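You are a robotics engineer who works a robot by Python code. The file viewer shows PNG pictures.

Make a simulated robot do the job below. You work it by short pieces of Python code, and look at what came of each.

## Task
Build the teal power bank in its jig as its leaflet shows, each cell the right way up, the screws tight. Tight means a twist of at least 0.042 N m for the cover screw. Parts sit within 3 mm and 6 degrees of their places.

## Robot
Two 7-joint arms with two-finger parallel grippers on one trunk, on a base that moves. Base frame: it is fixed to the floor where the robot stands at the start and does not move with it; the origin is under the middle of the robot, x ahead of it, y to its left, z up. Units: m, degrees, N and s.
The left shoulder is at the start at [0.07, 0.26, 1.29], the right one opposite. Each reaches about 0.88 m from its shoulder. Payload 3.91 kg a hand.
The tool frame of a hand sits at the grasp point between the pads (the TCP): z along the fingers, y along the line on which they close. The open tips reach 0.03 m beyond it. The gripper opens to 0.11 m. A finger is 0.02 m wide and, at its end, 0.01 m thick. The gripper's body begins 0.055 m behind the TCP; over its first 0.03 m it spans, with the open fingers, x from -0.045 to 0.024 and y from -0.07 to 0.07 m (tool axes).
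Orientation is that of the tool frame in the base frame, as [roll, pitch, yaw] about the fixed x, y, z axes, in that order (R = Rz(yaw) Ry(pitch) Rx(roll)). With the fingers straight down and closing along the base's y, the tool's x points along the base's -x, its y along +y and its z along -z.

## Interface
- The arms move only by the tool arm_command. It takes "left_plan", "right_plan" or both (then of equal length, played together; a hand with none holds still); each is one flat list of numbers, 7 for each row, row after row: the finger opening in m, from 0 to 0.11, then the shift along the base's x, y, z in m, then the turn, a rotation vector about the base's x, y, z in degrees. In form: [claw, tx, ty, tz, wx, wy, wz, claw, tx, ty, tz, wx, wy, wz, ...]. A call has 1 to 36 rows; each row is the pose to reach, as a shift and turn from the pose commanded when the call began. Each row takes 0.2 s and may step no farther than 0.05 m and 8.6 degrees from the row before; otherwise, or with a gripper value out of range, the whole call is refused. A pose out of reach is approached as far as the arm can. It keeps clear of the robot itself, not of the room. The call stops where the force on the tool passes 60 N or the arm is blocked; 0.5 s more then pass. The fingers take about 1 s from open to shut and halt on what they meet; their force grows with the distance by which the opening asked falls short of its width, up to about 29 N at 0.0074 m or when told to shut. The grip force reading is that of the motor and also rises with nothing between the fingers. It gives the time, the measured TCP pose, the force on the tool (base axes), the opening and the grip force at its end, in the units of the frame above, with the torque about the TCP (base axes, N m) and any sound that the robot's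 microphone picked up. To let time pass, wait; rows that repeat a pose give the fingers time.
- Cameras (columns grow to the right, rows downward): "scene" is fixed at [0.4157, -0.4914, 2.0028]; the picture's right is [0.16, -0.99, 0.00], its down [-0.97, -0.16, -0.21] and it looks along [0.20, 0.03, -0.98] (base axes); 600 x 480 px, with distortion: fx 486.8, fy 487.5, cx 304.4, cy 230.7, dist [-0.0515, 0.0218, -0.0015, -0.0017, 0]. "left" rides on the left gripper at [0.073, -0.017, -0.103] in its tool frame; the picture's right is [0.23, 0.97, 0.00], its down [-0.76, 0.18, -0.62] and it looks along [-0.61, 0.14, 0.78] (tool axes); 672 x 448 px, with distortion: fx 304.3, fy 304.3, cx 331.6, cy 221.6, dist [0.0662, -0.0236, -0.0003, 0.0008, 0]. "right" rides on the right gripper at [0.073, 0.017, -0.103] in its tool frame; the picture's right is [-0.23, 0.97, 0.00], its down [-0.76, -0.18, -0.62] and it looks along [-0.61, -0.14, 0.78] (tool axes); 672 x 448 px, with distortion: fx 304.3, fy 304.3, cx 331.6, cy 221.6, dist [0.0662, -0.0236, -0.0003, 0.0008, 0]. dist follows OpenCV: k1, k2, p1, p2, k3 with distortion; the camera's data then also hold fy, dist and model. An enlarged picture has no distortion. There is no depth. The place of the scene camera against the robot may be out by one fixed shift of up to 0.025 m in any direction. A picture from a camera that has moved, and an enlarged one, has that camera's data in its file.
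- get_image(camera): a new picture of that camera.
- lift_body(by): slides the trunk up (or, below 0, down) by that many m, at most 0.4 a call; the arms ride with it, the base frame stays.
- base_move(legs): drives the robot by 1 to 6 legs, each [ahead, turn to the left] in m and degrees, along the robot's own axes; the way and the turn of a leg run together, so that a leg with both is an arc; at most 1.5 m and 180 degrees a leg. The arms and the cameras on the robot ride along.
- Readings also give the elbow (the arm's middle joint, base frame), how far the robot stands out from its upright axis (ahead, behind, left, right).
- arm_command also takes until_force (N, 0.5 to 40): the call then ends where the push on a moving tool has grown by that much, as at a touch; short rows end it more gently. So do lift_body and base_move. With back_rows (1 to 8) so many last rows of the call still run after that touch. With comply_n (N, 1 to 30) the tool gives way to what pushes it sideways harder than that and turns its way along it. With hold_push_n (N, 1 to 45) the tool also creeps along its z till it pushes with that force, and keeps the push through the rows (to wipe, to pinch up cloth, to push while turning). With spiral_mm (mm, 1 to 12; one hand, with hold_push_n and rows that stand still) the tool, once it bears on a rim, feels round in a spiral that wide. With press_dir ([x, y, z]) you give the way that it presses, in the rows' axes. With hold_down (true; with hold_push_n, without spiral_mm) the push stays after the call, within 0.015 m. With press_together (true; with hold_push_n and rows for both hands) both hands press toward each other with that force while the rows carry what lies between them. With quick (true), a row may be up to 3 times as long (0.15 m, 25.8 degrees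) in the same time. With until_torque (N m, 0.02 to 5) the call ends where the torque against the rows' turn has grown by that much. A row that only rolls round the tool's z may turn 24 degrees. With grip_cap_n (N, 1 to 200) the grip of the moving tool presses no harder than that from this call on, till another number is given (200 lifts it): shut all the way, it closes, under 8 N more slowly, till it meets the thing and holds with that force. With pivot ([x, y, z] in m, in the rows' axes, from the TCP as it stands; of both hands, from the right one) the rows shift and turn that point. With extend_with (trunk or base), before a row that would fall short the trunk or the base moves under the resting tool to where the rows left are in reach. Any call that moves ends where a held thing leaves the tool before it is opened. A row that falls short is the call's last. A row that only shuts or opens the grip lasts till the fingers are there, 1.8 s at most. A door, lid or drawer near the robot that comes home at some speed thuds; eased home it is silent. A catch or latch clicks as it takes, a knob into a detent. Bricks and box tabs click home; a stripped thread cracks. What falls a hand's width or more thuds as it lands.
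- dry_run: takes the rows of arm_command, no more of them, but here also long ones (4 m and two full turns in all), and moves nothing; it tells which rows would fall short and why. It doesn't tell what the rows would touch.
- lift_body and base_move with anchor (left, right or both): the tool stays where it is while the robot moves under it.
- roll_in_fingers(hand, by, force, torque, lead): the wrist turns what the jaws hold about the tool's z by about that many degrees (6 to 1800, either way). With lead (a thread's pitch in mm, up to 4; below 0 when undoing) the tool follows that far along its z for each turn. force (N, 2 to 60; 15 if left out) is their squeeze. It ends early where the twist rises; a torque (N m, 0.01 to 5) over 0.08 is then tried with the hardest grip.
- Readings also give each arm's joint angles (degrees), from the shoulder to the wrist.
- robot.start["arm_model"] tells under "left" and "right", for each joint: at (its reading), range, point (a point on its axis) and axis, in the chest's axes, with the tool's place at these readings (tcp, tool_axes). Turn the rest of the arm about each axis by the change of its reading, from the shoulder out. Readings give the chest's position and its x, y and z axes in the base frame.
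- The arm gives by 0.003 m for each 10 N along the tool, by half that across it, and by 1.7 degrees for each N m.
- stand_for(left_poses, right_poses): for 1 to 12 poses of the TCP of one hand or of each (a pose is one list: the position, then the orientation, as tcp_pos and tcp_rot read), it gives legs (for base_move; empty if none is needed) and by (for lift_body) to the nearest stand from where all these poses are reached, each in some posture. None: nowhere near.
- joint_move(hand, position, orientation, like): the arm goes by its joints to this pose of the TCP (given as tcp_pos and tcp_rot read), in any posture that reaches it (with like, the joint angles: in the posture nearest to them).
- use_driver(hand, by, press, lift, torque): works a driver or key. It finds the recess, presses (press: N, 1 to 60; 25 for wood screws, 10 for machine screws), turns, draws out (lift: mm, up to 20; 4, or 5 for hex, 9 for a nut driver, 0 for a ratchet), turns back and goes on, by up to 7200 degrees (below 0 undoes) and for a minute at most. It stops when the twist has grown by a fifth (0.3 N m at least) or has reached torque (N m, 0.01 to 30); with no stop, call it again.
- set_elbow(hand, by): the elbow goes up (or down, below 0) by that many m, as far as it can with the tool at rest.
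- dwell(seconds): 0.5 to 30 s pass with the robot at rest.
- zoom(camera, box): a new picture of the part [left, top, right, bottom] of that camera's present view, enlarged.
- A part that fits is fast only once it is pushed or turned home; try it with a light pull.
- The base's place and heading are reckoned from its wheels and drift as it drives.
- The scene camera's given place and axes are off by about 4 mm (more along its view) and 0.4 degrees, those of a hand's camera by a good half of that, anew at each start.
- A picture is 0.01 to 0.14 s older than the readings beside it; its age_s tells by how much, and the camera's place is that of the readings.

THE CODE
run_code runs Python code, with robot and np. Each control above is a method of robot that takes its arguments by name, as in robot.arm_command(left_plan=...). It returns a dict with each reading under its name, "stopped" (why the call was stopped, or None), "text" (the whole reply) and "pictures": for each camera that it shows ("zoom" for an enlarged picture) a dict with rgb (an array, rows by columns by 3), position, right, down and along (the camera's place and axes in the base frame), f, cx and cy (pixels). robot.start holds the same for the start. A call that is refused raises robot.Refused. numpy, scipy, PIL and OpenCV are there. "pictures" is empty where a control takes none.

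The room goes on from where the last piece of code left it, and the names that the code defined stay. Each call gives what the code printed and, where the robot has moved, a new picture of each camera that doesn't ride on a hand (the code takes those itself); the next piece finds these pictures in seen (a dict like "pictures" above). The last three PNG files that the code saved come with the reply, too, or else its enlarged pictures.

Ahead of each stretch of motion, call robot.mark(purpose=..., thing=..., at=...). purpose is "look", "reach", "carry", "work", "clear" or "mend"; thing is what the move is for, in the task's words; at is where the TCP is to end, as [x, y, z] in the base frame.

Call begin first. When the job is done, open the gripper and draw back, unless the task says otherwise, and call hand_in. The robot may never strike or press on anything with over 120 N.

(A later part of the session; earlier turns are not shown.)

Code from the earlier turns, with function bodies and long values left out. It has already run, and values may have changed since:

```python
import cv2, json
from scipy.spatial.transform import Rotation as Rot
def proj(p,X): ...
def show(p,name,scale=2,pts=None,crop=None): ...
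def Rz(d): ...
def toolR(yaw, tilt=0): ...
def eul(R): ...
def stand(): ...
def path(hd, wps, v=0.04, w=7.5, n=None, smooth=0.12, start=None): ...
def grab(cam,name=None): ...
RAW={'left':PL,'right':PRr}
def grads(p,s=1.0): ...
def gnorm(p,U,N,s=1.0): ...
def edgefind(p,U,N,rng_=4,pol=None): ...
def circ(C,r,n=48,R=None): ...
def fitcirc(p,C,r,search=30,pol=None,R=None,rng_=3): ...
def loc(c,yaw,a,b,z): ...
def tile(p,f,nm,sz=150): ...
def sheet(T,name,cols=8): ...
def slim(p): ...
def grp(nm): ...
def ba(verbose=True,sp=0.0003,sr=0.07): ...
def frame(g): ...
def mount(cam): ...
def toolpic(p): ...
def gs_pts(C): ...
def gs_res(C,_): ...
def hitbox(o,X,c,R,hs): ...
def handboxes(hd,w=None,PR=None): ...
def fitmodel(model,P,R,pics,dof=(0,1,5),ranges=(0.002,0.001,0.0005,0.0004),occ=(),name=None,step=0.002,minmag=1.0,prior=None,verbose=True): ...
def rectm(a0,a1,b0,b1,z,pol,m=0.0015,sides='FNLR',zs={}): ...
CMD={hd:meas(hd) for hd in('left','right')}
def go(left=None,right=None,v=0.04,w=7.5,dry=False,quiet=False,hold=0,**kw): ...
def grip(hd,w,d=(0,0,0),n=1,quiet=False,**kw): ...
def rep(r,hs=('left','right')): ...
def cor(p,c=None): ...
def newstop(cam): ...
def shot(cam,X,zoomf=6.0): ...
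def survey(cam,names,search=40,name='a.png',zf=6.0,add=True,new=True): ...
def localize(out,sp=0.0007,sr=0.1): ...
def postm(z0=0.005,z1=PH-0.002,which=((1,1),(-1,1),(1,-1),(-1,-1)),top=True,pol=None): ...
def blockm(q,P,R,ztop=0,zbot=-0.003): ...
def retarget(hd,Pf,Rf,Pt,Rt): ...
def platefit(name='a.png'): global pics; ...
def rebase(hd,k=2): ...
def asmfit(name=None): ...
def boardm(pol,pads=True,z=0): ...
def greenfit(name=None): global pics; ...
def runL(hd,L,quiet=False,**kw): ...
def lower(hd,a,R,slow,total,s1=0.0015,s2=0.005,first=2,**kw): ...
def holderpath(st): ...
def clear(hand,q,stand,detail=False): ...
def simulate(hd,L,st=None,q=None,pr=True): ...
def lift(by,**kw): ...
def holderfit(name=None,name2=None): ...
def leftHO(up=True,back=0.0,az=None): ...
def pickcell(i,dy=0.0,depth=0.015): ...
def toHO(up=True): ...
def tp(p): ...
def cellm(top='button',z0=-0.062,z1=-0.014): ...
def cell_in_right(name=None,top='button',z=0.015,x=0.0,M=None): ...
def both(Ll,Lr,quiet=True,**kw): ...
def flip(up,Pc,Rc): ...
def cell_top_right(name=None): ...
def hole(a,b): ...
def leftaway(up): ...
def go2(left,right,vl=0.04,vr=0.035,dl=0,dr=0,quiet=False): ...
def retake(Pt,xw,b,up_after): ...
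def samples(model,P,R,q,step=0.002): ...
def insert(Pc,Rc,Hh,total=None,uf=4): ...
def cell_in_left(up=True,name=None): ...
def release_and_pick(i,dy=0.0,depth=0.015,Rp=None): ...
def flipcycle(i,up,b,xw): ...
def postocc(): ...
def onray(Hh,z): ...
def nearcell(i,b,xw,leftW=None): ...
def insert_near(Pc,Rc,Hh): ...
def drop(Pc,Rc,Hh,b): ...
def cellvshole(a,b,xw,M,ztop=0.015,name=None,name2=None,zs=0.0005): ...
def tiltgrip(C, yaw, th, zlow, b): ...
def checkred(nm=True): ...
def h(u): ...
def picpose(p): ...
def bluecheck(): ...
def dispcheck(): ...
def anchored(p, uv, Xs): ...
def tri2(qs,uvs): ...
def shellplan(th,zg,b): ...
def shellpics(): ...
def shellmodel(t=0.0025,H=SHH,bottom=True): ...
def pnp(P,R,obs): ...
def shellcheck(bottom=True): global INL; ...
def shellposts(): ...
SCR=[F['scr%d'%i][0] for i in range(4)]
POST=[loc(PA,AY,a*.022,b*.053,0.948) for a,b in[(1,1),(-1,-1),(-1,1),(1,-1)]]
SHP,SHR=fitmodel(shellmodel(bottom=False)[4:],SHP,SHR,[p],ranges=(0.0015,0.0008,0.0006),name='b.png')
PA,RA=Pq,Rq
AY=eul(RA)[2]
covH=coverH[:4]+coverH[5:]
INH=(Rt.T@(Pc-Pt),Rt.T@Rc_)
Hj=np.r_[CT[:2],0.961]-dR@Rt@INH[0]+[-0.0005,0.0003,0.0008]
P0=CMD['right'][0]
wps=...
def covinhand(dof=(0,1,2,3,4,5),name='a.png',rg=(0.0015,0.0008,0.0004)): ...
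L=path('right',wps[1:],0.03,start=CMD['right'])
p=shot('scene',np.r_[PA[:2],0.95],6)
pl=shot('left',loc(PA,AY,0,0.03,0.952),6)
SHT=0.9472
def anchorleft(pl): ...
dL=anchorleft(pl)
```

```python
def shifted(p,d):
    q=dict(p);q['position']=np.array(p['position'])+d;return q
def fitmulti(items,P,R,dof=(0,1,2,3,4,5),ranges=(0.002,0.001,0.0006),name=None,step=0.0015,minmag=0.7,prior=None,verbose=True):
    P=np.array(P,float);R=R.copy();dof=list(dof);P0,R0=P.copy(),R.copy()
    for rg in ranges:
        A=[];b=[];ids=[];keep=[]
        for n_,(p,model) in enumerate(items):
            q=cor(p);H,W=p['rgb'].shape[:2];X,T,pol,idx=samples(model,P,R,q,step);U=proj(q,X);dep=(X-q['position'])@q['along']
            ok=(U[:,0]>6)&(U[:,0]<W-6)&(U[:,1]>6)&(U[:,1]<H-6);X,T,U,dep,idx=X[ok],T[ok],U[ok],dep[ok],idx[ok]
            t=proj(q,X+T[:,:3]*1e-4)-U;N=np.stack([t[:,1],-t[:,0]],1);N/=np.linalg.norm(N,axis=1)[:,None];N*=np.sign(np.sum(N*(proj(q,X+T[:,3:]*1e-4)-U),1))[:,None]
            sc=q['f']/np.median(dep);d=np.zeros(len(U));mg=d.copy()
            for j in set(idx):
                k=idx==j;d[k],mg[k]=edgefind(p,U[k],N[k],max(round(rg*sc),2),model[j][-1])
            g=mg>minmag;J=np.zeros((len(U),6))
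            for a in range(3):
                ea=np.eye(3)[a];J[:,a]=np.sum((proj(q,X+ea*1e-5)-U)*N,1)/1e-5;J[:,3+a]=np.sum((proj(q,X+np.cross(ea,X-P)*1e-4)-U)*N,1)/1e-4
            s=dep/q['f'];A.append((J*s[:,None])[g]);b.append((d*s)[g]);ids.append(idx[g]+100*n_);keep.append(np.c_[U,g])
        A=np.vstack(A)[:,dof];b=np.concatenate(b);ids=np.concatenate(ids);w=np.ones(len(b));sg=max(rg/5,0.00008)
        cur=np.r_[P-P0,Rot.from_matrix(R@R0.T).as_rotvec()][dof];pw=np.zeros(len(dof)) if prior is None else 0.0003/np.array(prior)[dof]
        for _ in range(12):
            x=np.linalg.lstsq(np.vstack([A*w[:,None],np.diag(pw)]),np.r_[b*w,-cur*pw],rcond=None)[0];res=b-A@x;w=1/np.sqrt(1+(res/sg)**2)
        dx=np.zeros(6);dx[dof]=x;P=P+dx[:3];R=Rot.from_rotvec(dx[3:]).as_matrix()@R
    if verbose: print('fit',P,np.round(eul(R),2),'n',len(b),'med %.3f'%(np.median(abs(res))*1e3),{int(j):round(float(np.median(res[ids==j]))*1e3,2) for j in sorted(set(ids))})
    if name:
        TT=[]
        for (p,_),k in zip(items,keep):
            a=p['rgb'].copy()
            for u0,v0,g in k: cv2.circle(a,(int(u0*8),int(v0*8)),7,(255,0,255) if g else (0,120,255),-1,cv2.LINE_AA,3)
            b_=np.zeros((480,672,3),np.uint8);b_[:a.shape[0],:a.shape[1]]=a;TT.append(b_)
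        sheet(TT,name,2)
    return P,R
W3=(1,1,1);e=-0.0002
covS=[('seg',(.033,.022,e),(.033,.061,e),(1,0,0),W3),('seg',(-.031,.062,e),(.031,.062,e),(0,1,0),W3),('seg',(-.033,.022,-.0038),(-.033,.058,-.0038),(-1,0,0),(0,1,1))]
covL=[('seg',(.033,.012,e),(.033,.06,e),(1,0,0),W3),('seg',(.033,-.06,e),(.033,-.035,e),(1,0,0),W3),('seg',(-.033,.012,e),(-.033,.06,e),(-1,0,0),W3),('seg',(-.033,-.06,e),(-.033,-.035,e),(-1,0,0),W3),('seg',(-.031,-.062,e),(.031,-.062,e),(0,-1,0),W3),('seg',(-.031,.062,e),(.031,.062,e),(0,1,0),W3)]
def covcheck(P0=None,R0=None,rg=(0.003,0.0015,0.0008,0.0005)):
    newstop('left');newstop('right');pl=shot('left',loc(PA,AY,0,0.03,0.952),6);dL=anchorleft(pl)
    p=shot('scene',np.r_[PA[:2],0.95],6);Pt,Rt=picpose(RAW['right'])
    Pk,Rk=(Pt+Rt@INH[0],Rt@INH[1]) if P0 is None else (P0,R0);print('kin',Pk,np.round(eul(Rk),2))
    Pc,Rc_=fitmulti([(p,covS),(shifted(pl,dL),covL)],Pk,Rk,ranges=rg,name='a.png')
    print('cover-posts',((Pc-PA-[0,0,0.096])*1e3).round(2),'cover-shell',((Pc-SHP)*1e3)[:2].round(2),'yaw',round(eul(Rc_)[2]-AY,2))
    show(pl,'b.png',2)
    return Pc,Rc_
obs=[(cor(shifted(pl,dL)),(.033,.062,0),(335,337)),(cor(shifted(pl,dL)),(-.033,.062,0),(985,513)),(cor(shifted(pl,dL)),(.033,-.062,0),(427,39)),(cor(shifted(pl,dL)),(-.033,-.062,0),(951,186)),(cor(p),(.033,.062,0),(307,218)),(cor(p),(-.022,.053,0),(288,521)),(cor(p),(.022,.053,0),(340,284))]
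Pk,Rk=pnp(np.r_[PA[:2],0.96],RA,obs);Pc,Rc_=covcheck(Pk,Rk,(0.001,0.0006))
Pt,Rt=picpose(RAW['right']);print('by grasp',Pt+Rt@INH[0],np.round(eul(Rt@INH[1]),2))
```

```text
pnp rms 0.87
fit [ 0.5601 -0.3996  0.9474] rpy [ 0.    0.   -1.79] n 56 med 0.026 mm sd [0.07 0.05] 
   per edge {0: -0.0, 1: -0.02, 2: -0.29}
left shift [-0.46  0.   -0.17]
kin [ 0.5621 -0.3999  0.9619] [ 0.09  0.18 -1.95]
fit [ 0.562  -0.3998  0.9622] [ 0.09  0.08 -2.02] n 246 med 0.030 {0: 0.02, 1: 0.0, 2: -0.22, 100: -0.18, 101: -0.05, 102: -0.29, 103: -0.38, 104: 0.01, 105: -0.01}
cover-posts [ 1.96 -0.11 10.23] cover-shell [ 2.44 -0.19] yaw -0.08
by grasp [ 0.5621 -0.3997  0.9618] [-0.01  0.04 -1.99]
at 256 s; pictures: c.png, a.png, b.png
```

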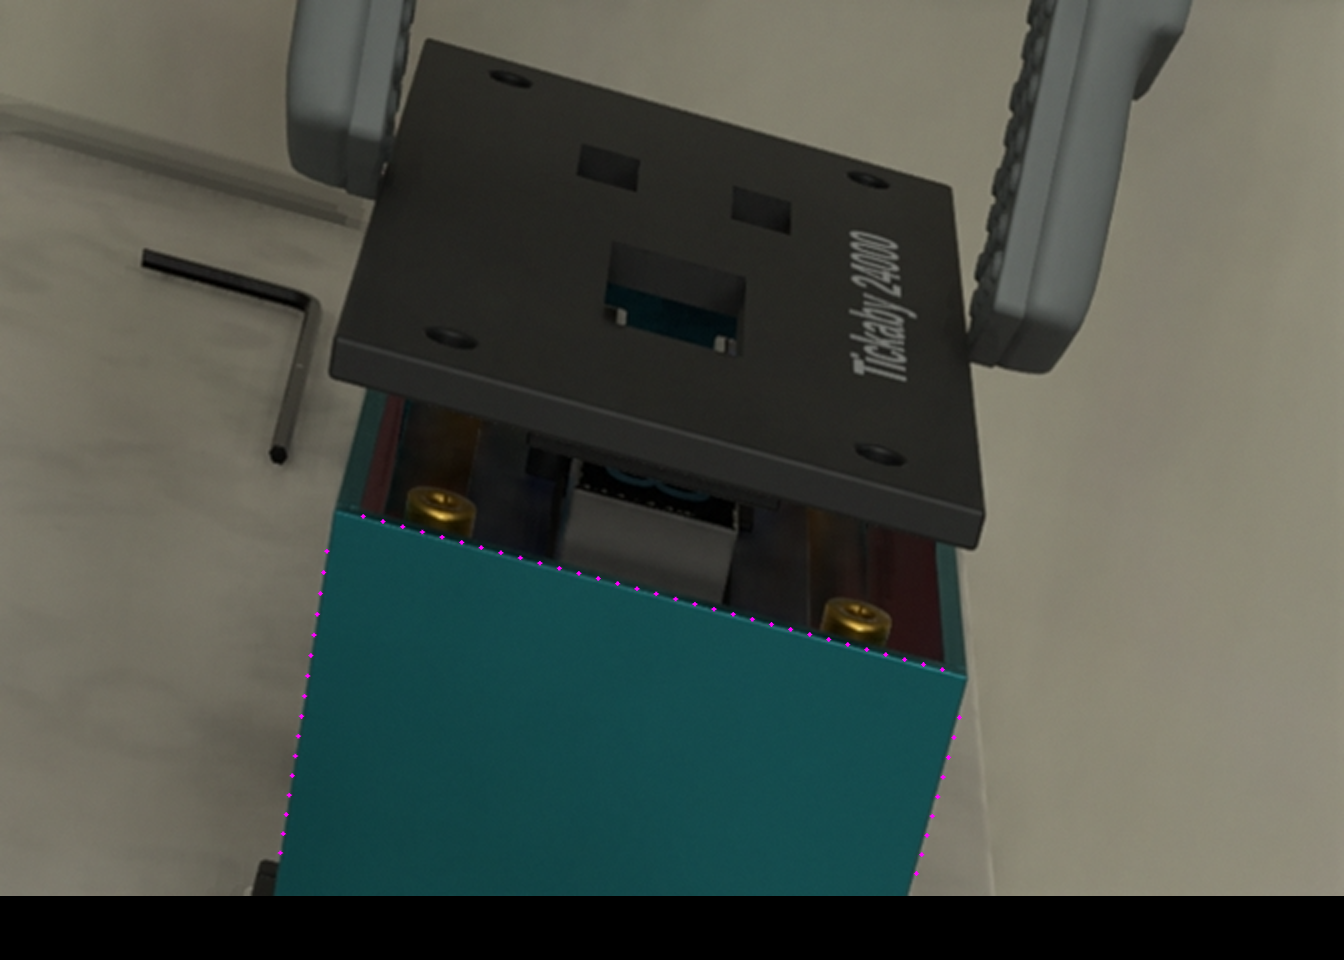

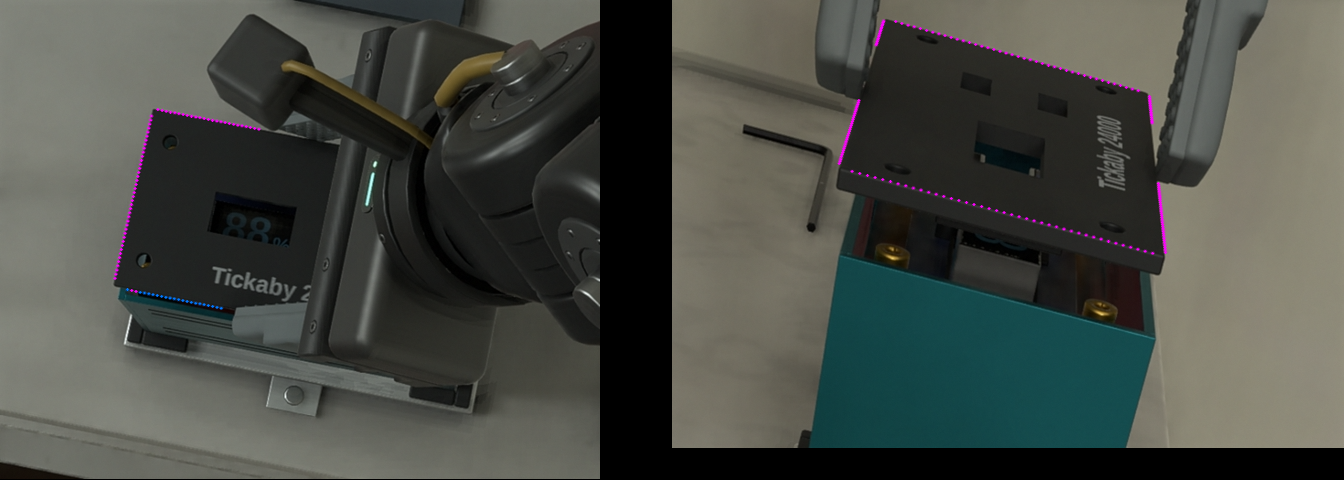

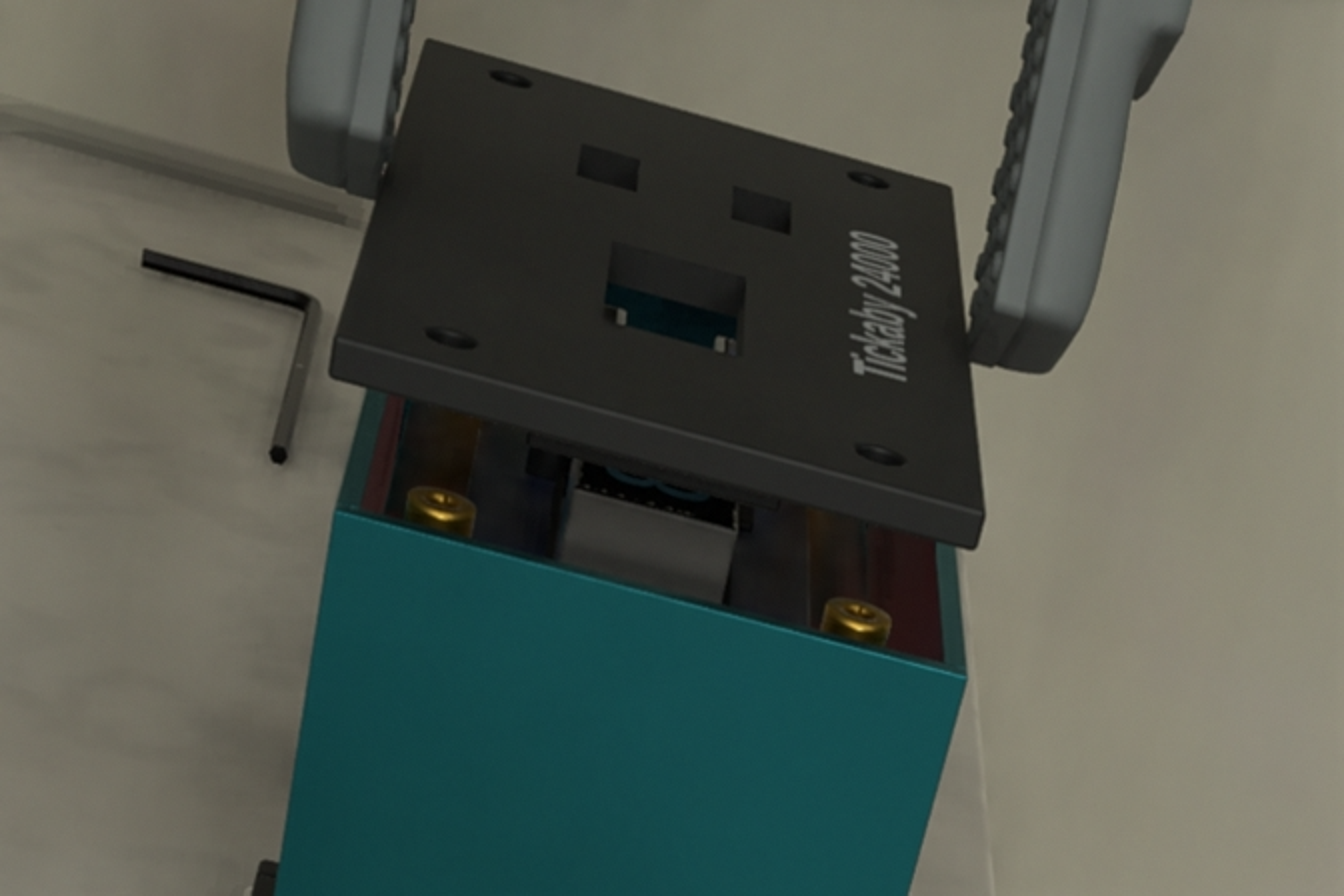

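```python
P0,R0=CMD['right']
r=go(right=[(P0+[-0.0021,0.0001,-0.003],Rz(0.12)@R0,None),(P0+[-0.0021,0.0001,-0.0072],None,None)],v=0.004)
covS=covS[:2]
Pc,Rc_=covcheck(Pc+[-0.0022,0,-0.0074],Rc_,(0.002,0.001,0.0006))
```

```text
right meas-cmd [1.   0.54 0.78 0.01 0.26 0.09]
t 256.7 stopped: None
  right [0.5586, -0.406, 0.9832] [-179.7, -30.0, 88.2] F [0.7, 0.2, -0.4] M [-0.02, -0.03, -0.01] w 0.0648 g 27.7
     q [84.8, 53.4, -105.7, 116.1, -49.3, 6.8, -126.8] {'shelf': 0.169, 'back': 0.309, 'wall': 0.068, 'bench': 0.175}
fit [ 0.5599 -0.3996  0.9472] rpy [ 0.    0.   -1.79] n 56 med 0.026 mm sd [0.07 0.05] 
   per edge {0: 0.01, 1: -0.03, 2: -0.28}
left shift [-0.32  0.   -0.03]
kin [ 0.5598 -0.3998  0.9548] [ 0.09  0.08 -2.02]
fit [ 0.5594 -0.3997  0.9552] [ 0.07 -0.01 -2.04] n 242 med 0.032 {0: 0.04, 1: 0.0, 100: -0.12, 101: -0.04, 102: -0.31, 103: -0.34, 104: 0.01, 105: -0.01}
cover-posts [-0.73  0.02  3.18] cover-shell [-0.25 -0.06] yaw -0.1
at 257 s; pictures: scene, c.png, a.png, b.png
```

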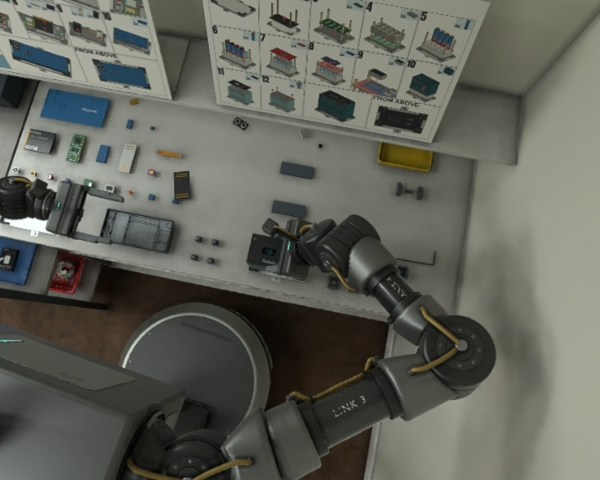

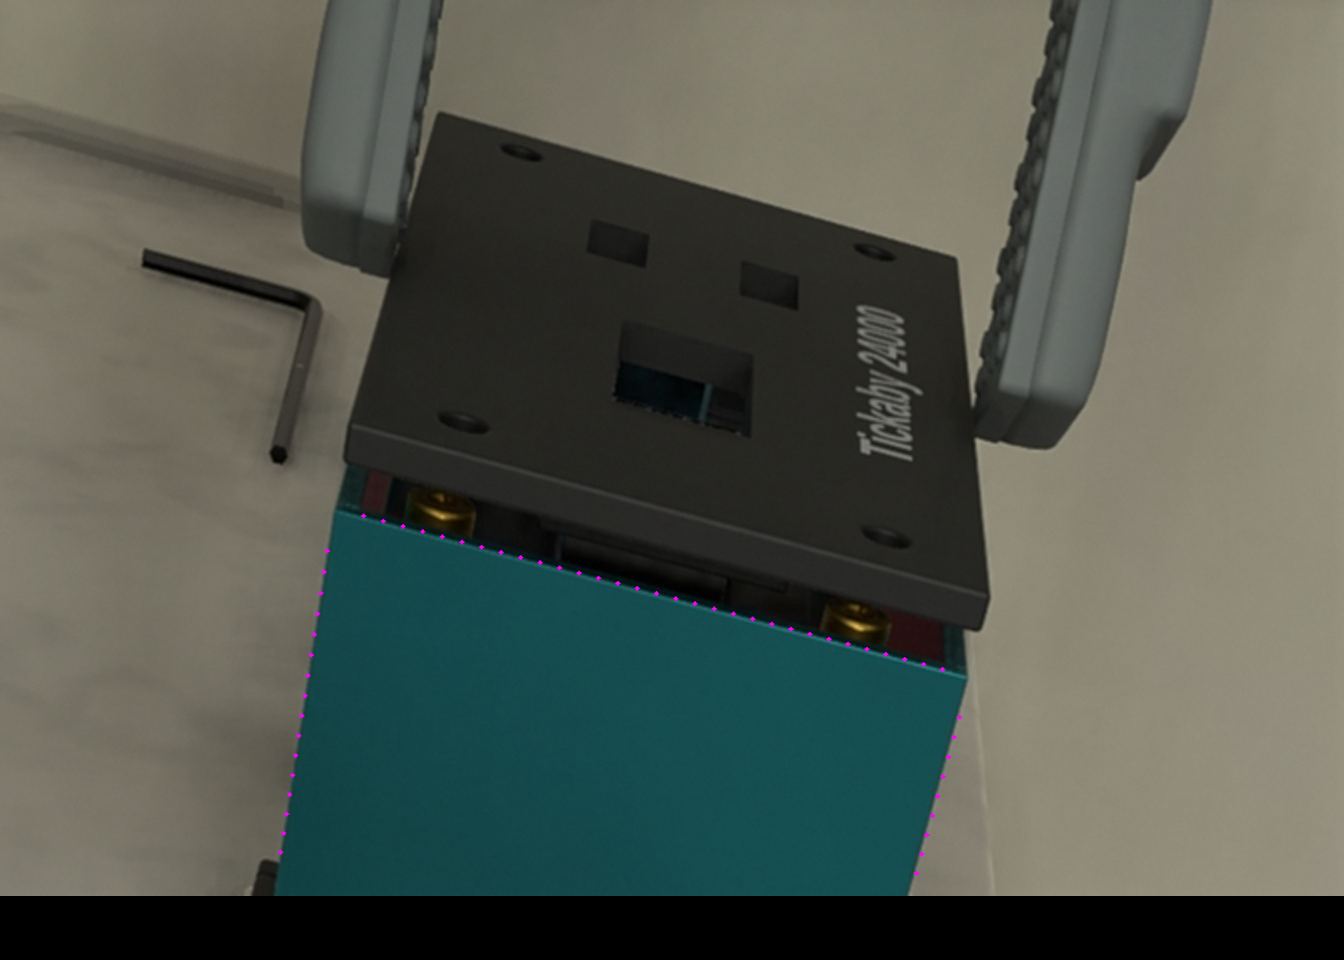

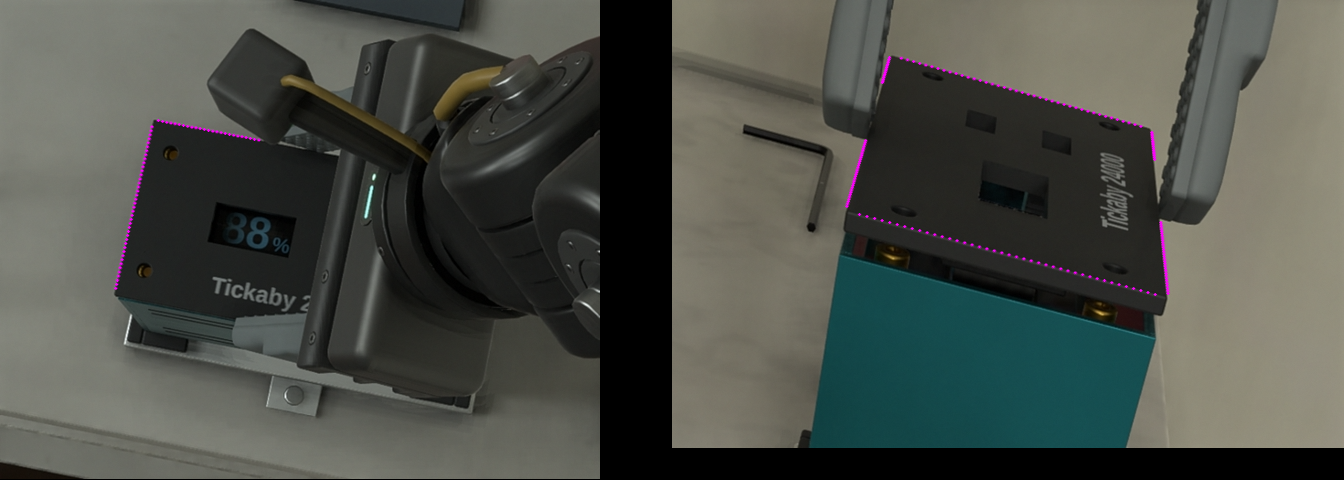

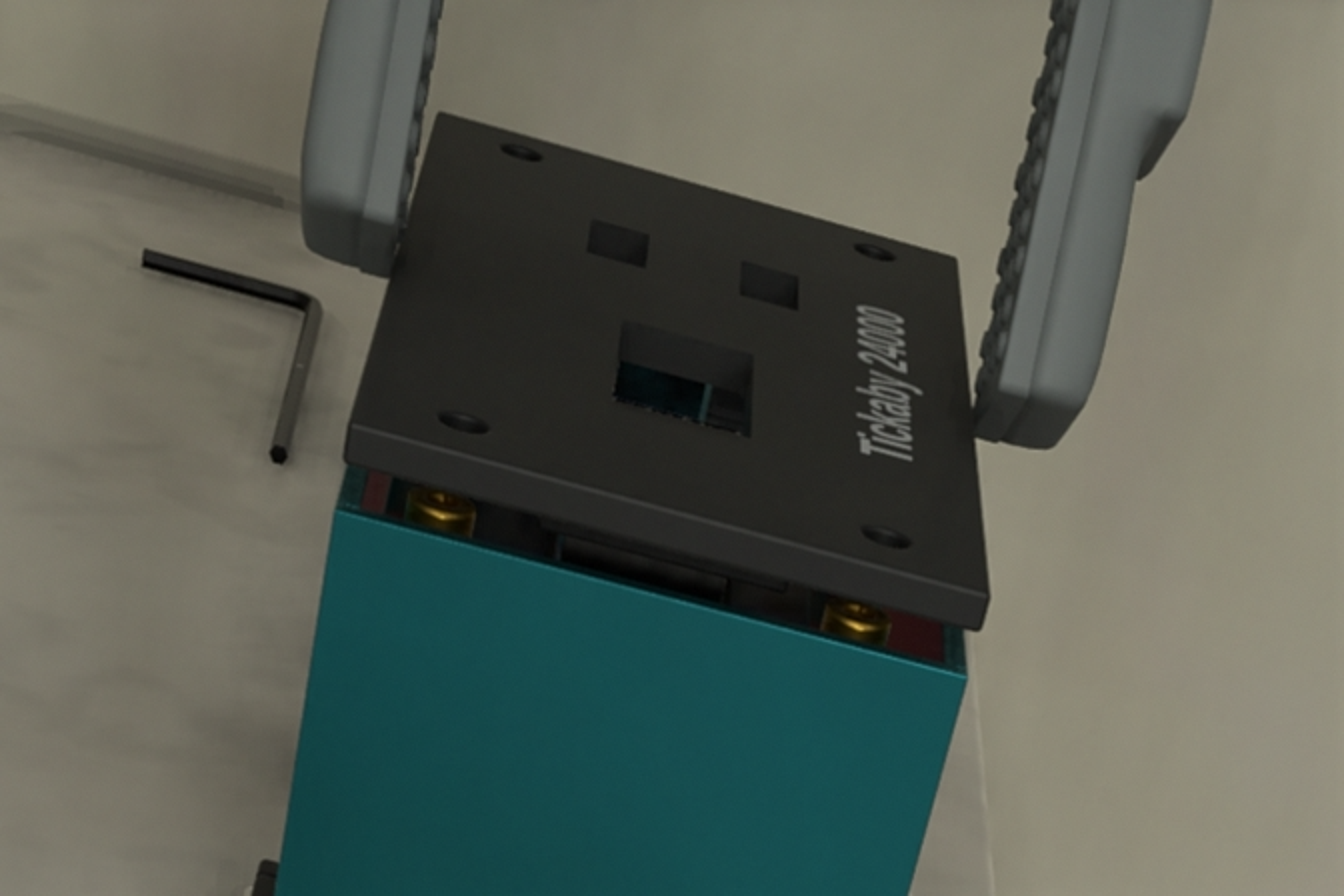

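```python
P0,R0=CMD['right']
r=lower('right',P0+[0.0004,0,-0.0008],Rz(0.13)@R0,0.006,0.006,s1=0.001,first=1,until_force=4)
Pc,Rc_=covcheck(Pc+[0.0004,0,-0.003],Rc_,(0.0015,0.001,0.0006))
ph=shot('right',loc(PA,AY,0,0.053,0.952),5);show(ph,'c.png',2)
```

```text
t 258.6 stopped: stopped in row 7 (right hand): the force on the tool changed by as much as was asked; the commanded pose now lies on the row's line, as far along as the tool got
  right [0.5601, -0.4058, 0.9792] [-179.8, -30.1, 88.2] F [-0.2, -0.1, 0.5] M [0.03, 0.0, 0.02] w 0.0648 g 27.4
     q [84.3, 53.3, -105.7, 115.7, -49.1, 6.7, -127.3] {'shelf': 0.17, 'back': 0.31, 'wall': 0.068, 'bench': 0.171}
fit [ 0.5598 -0.3996  0.9474] rpy [ 0.    0.   -1.79] n 56 med 0.021 mm sd [0.07 0.05] 
   per edge {0: 0.0, 1: -0.03, 2: -0.25}
left shift [-0.23  0.   -0.18]
kin [ 0.5598 -0.3997  0.9522] [ 0.07 -0.01 -2.04]
fit [ 0.5594 -0.3997  0.9517] [ 0.05 -0.04 -1.96] n 242 med 0.022 {0: -0.02, 1: 0.0, 100: -0.03, 101: -0.04, 102: -0.39, 103: -0.35, 104: 0.01, 105: -0.01}
cover-posts [-0.65  0.03 -0.35] cover-shell [-0.17 -0.05] yaw -0.02
at 259 s; pictures: scene, a.png, b.png, c.png
```

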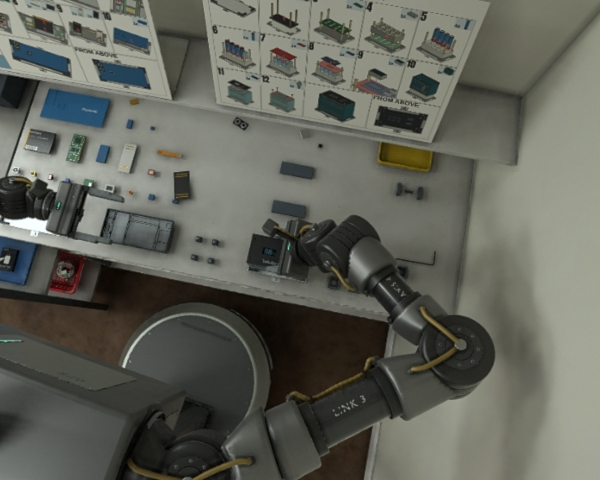

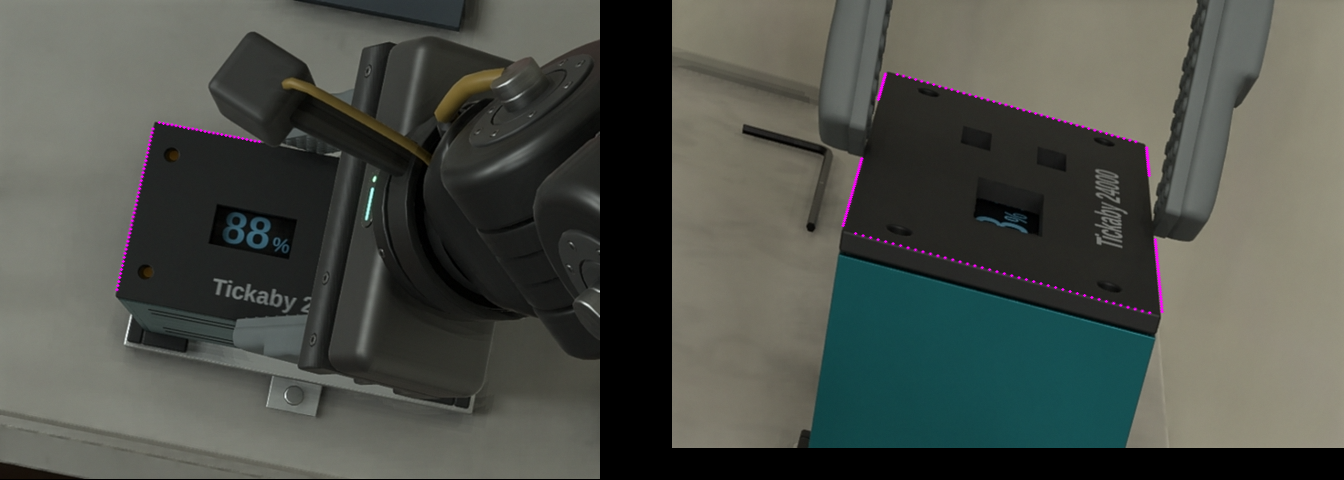

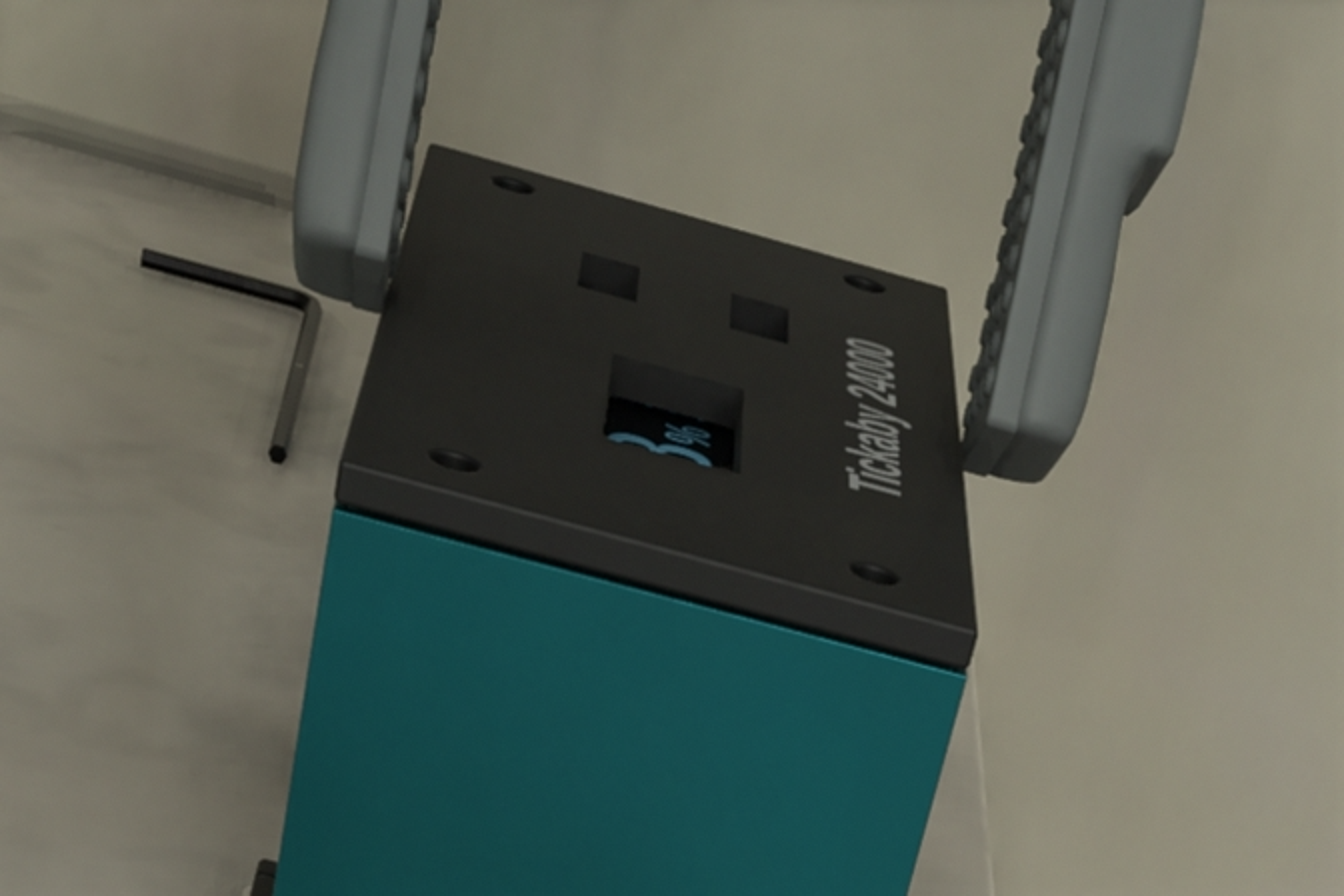

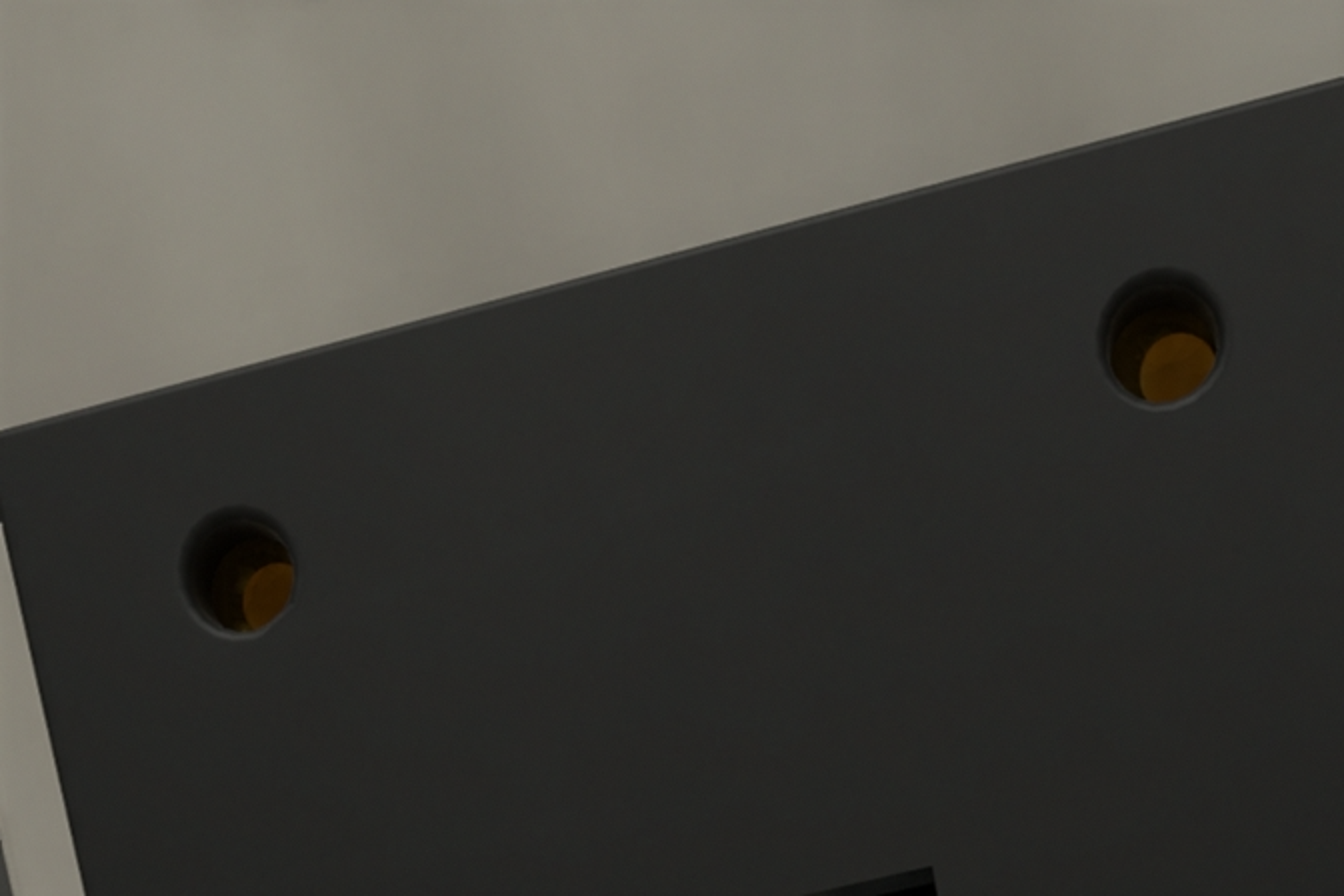

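```python
def holeoff():
    out=[];ph=shot('right',loc(PA,AY,0,0.053,0.952),5);T=[]
    for a in(1,-1):
        X=loc(PA,AY,a*.022,.053,0.952);p_=shot('right',X,12)
        C1,_=fitmodel([('circ',(0,0,0),0.0026,(1,1,1))],X,np.eye(3),[p_],dof=(0,1),ranges=(0.0012,0.0006,0.0003),minmag=0.3,verbose=False)
        out.append(C1);T.append(p_['rgb'].copy())
        for U,c in((proj(cor(p_),circ(C1,0.0026,30)),(255,0,255)),(proj(cor(p_),circ(C1-[0,0,0.004],0.00172,30)),(0,255,0))):
            for u,v in U: cv2.circle(T[-1],(int(u*8),int(v*8)),8,c,-1,cv2.LINE_AA,3)
    sheet([np.clip(t.astype(float)*1.8,0,255).astype(np.uint8) for t in T],'c.png',2)
r=go(right=[(CMD['right'][0]+[0.0005,0,0],None,None)],v=0.002,until_force=4)
Pc,Rc_=covcheck(Pc+[0.0004,0,0],Rc_,(0.001,0.0006));holeoff()
```

```text
right meas-cmd [ 3.   -0.16 -0.    0.11  0.26 -0.04]
t 259.1 stopped: None
  right [0.5615, -0.4067, 0.9792] [-179.7, -30.1, 88.2] F [-1.3, -0.1, 0.9] M [0.02, 0.0, 0.01] w 0.0648 g 26.5
     q [84.4, 53.1, -105.7, 115.5, -49.2, 6.8, -127.3] {'shelf': 0.17, 'back': 0.309, 'wall': 0.07, 'bench': 0.172}
fit [ 0.56   -0.3996  0.9472] rpy [ 0.    0.   -1.79] n 56 med 0.024 mm sd [0.07 0.05] 
   per edge {0: -0.0, 1: -0.03, 2: -0.26}
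left shift [-0.37  0.   -0.05]
kin [ 0.5598 -0.3997  0.9517] [ 0.05 -0.04 -1.96]
fit [ 0.5597 -0.3996  0.9516] [ 0.06 -0.02 -2.02] n 244 med 0.032 {0: 0.03, 1: 0.0, 100: -0.13, 101: -0.04, 102: -0.3, 103: -0.35, 104: 0.01, 105: -0.01}
cover-posts [-0.35  0.12 -0.35] cover-shell [0.13 0.03] yaw -0.08
at 259 s; pictures: scene, a.png, b.png, c.png
```

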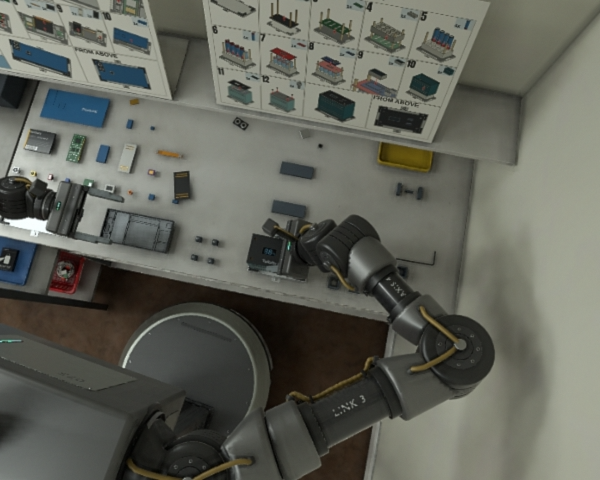

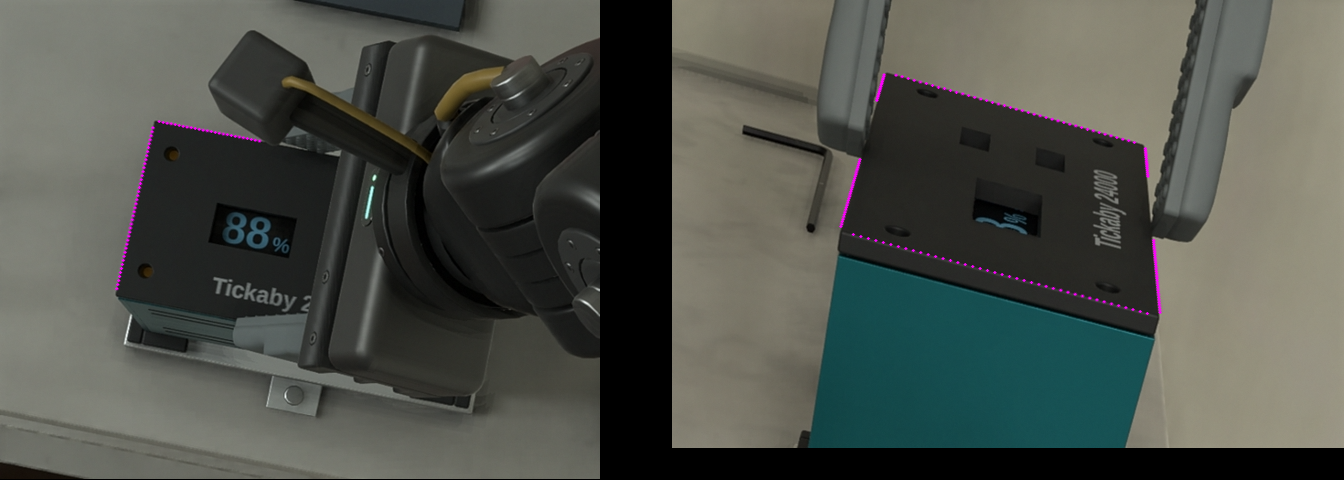

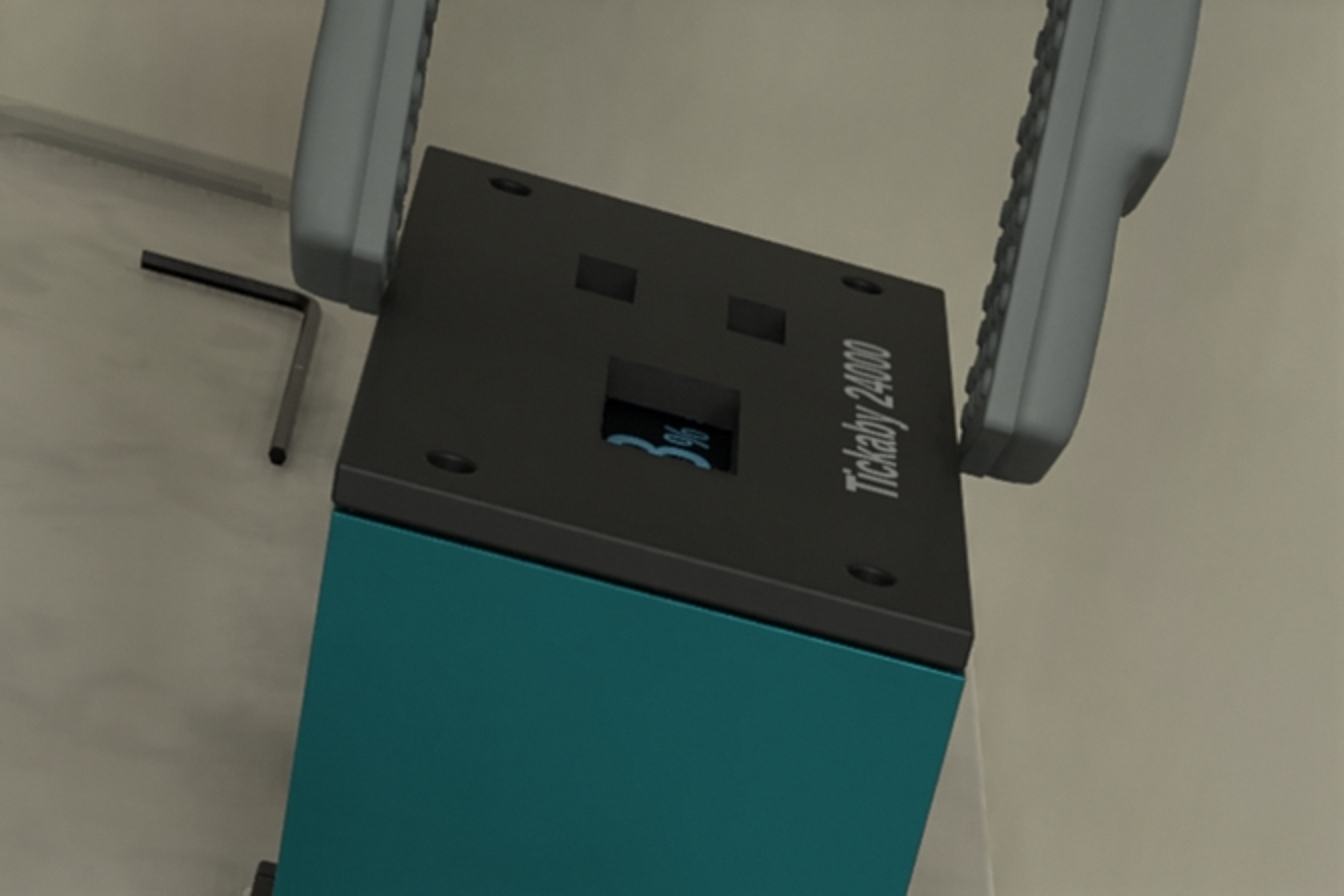

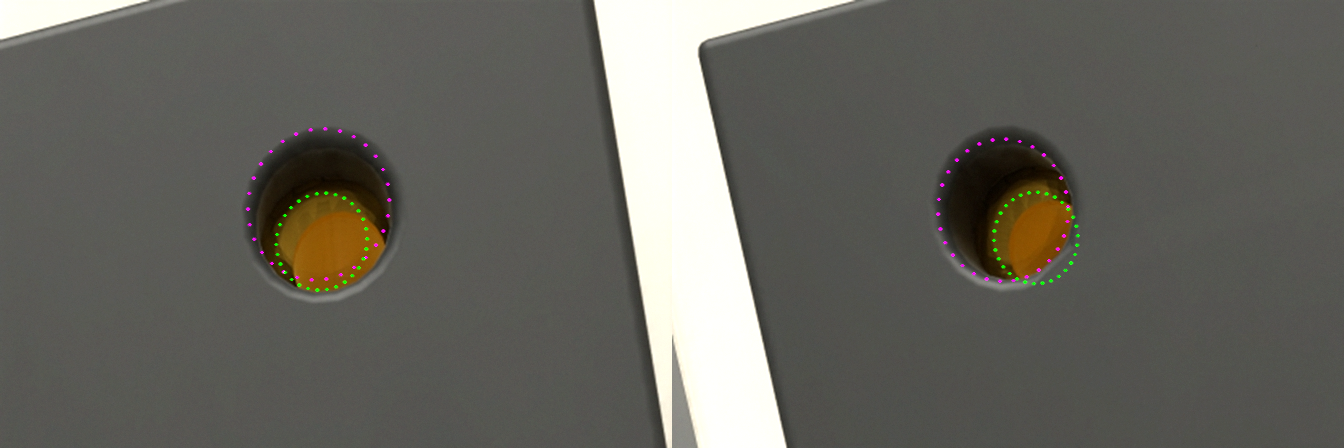

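```python
CVP,CVR=Pc.copy(),Rc_.copy()
pl=shot('left',[0.554,-0.22,0.865],6);show(pl,'a.png',2)
pl2=shot('left',SCR[0],20);show(pl2,'b.png',2)
P0=CMD['right'][0]
for yw in (88,130,178):
    RS=toolR(yw)
    for i in (1,3,0,2):
        w=[(P0+[0,0,0.03],None,0.08),((0.56,-0.31,1.01),toolR((88+yw)/2,8),0.04),(SCR[i]+[0,0,0.075],RS,0.02),(SCR[i]+[0,0,0.027],RS,0.02)]
        L=path('right',w,0.04,start=CMD['right']);print(yw,i,len(L),end=' ');q1=simulate('right',L)
    for X in POST:
        L2=path('right',[(SCR[2]+[0,0,0.11],None,None),(X+[0,0,0.06],None,None),(X+[0,0,0.035],None,None)],0.04,start=L[-1][:2]);simulate('right',L2,q=q1)
```

```text
88 1 10 sim right [  82.    7. -114.  102.  -67.  -13.  -92.] err 0.0000 min margin 14 {'shelf': 0.142, 'back': 0.288, 'wall': 0.067, 'bench': 0.097}
88 3 10 sim right [  81.    7. -115.  111.  -69.  -17.  -84.] err 0.0000 min margin 13 {'shelf': 0.161, 'back': 0.307, 'wall': 0.067, 'bench': 0.097}
88 0 11 sim right [  82.    1. -114.   99.  -67.  -11.  -90.] err 0.0000 min margin 14 {'shelf': 0.143, 'back': 0.289, 'wall': 0.067, 'bench': 0.097}
88 2 11 sim right [  81.    1. -114.  107.  -69.  -16.  -81.] err 0.0000 min margin 13 {'shelf': 0.156, 'back': 0.302, 'wall': 0.067, 'bench': 0.097}
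sim right [  93.   24. -111.  115.  -71.   -6.  -97.] err 0.0000 min margin 11 {'shelf': 0.14, 'back': 0.286, 'wall': 0.209, 'bench': 0.107}
sim right [  94.   43. -113.  125.  -71.   -9. -107.] err 0.0000 min margin 10 {'shelf': 0.154, 'back': 0.3, 'wall': 0.112, 'bench': 0.106}
sim right [  92.   25. -111.  125.  -72.   -9.  -89.] err 0.0000 min margin 10 {'shelf': 0.154, 'back': 0.3, 'wall': 0.204, 'bench': 0.107}
sim right [  95.   40. -113.  115.  -70.   -5. -113.] err 0.0000 min margin 10 {'shelf': 0.143, 'back': 0.289, 'wall': 0.126, 'bench': 0.107}
130 1 11 sim right [  83.    6. -116.  103.  -65.  -12. -134.] err 0.0000 min margin 16 {'shelf': 0.143, 'back': 0.289, 'wall': 0.067, 'bench': 0.097}
130 3 11 sim right [  82.    6. -116.  111.  -67.  -17. -126.] err 0.0000 min margin 15 {'shelf': 0.158, 'back': 0.304, 'wall': 0.067, 'bench': 0.097}
130 0 12 sim right [  83.    0. -116.   99.  -65.  -11. -131.] err 0.0000 min margin 16 {'shelf': 0.144, 'back': 0.29, 'wall': 0.067, 'bench': 0.097}
130 2 12 sim right [  82.    0. -116.  108.  -67.  -15. -123.] err 0.0000 min margin 15 {'shelf': 0.155, 'back': 0.301, 'wall': 0.067, 'bench': 0.097}
sim right [  94.   24. -113.  116.  -69.   -5. -139.] err 0.0000 min margin 13 {'shelf': 0.141, 'back': 0.287, 'wall': 0.212, 'bench': 0.107}
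sim right [  96.   42. -116.  125.  -69.   -9. -149.] err 0.0000 min margin 12 {'shelf': 0.154, 'back': 0.3, 'wall': 0.114, 'bench': 0.106}
sim right [  94.   25. -113.  125.  -70.   -9. -131.] err 0.0000 min margin 12 {'shelf': 0.154, 'back': 0.3, 'wall': 0.207, 'bench': 0.107}
sim right [  96.   39. -116.  115.  -68.   -5. -155.] err 0.0000 min margin 12 {'shelf': 0.144, 'back': 0.29, 'wall': 0.128, 'bench': 0.107}
178 1 17 sim right [  98.   -6. -142.  105.  -37.   -4. -172.] err 0.0000 min margin 0 {'shelf': 0.147, 'back': 0.293, 'wall': 0.067, 'bench': 0.097}
178 3 17 sim right [  86.    4. -122.  112.  -61.  -15. -172.] err 0.0000 min margin 0 {'shelf': 0.149, 'back': 0.295, 'wall': 0.067, 'bench': 0.097}
178 0 17 sim right [  94.   -7. -133.  101.  -46.   -4. -172.] err 0.0000 min margin 0 {'shelf': 0.147, 'back': 0.293, 'wall': 0.067, 'bench': 0.097}
178 2 17 sim right [  84.   -1. -118.  108.  -65.  -14. -170.] err 0.0000 min margin 2 {'shelf': 0.149, 'back': 0.295, 'wall': 0.067, 'bench': 0.097}
sim right [ 114.    4. -147.  120.  -34.   -2. -172.] err 0.0274 min margin 0 {'shelf': 0.153, 'back': 0.299, 'wall': 0.293, 'bench': 0.107}
sim right [ 113.   18. -147.  133.  -45.  -15. -172.] err 0.0630 min margin 0 {'shelf': 0.153, 'back': 0.299, 'wall': 0.239, 'bench': 0.106}
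sim right [ 114.    7. -147.  127.  -34.   -8. -172.] err 0.0116 min margin 0 {'shelf': 0.153, 'back': 0.299, 'wall': 0.258, 'bench': 0.107}
sim right [ 114.   15. -147.  126.  -44.  -10. -172.] err 0.0788 min margin 0 {'shelf': 0.153, 'back': 0.299, 'wall': 0.257, 'bench': 0.107}
at 259 s; pictures: a.png, b.png
```

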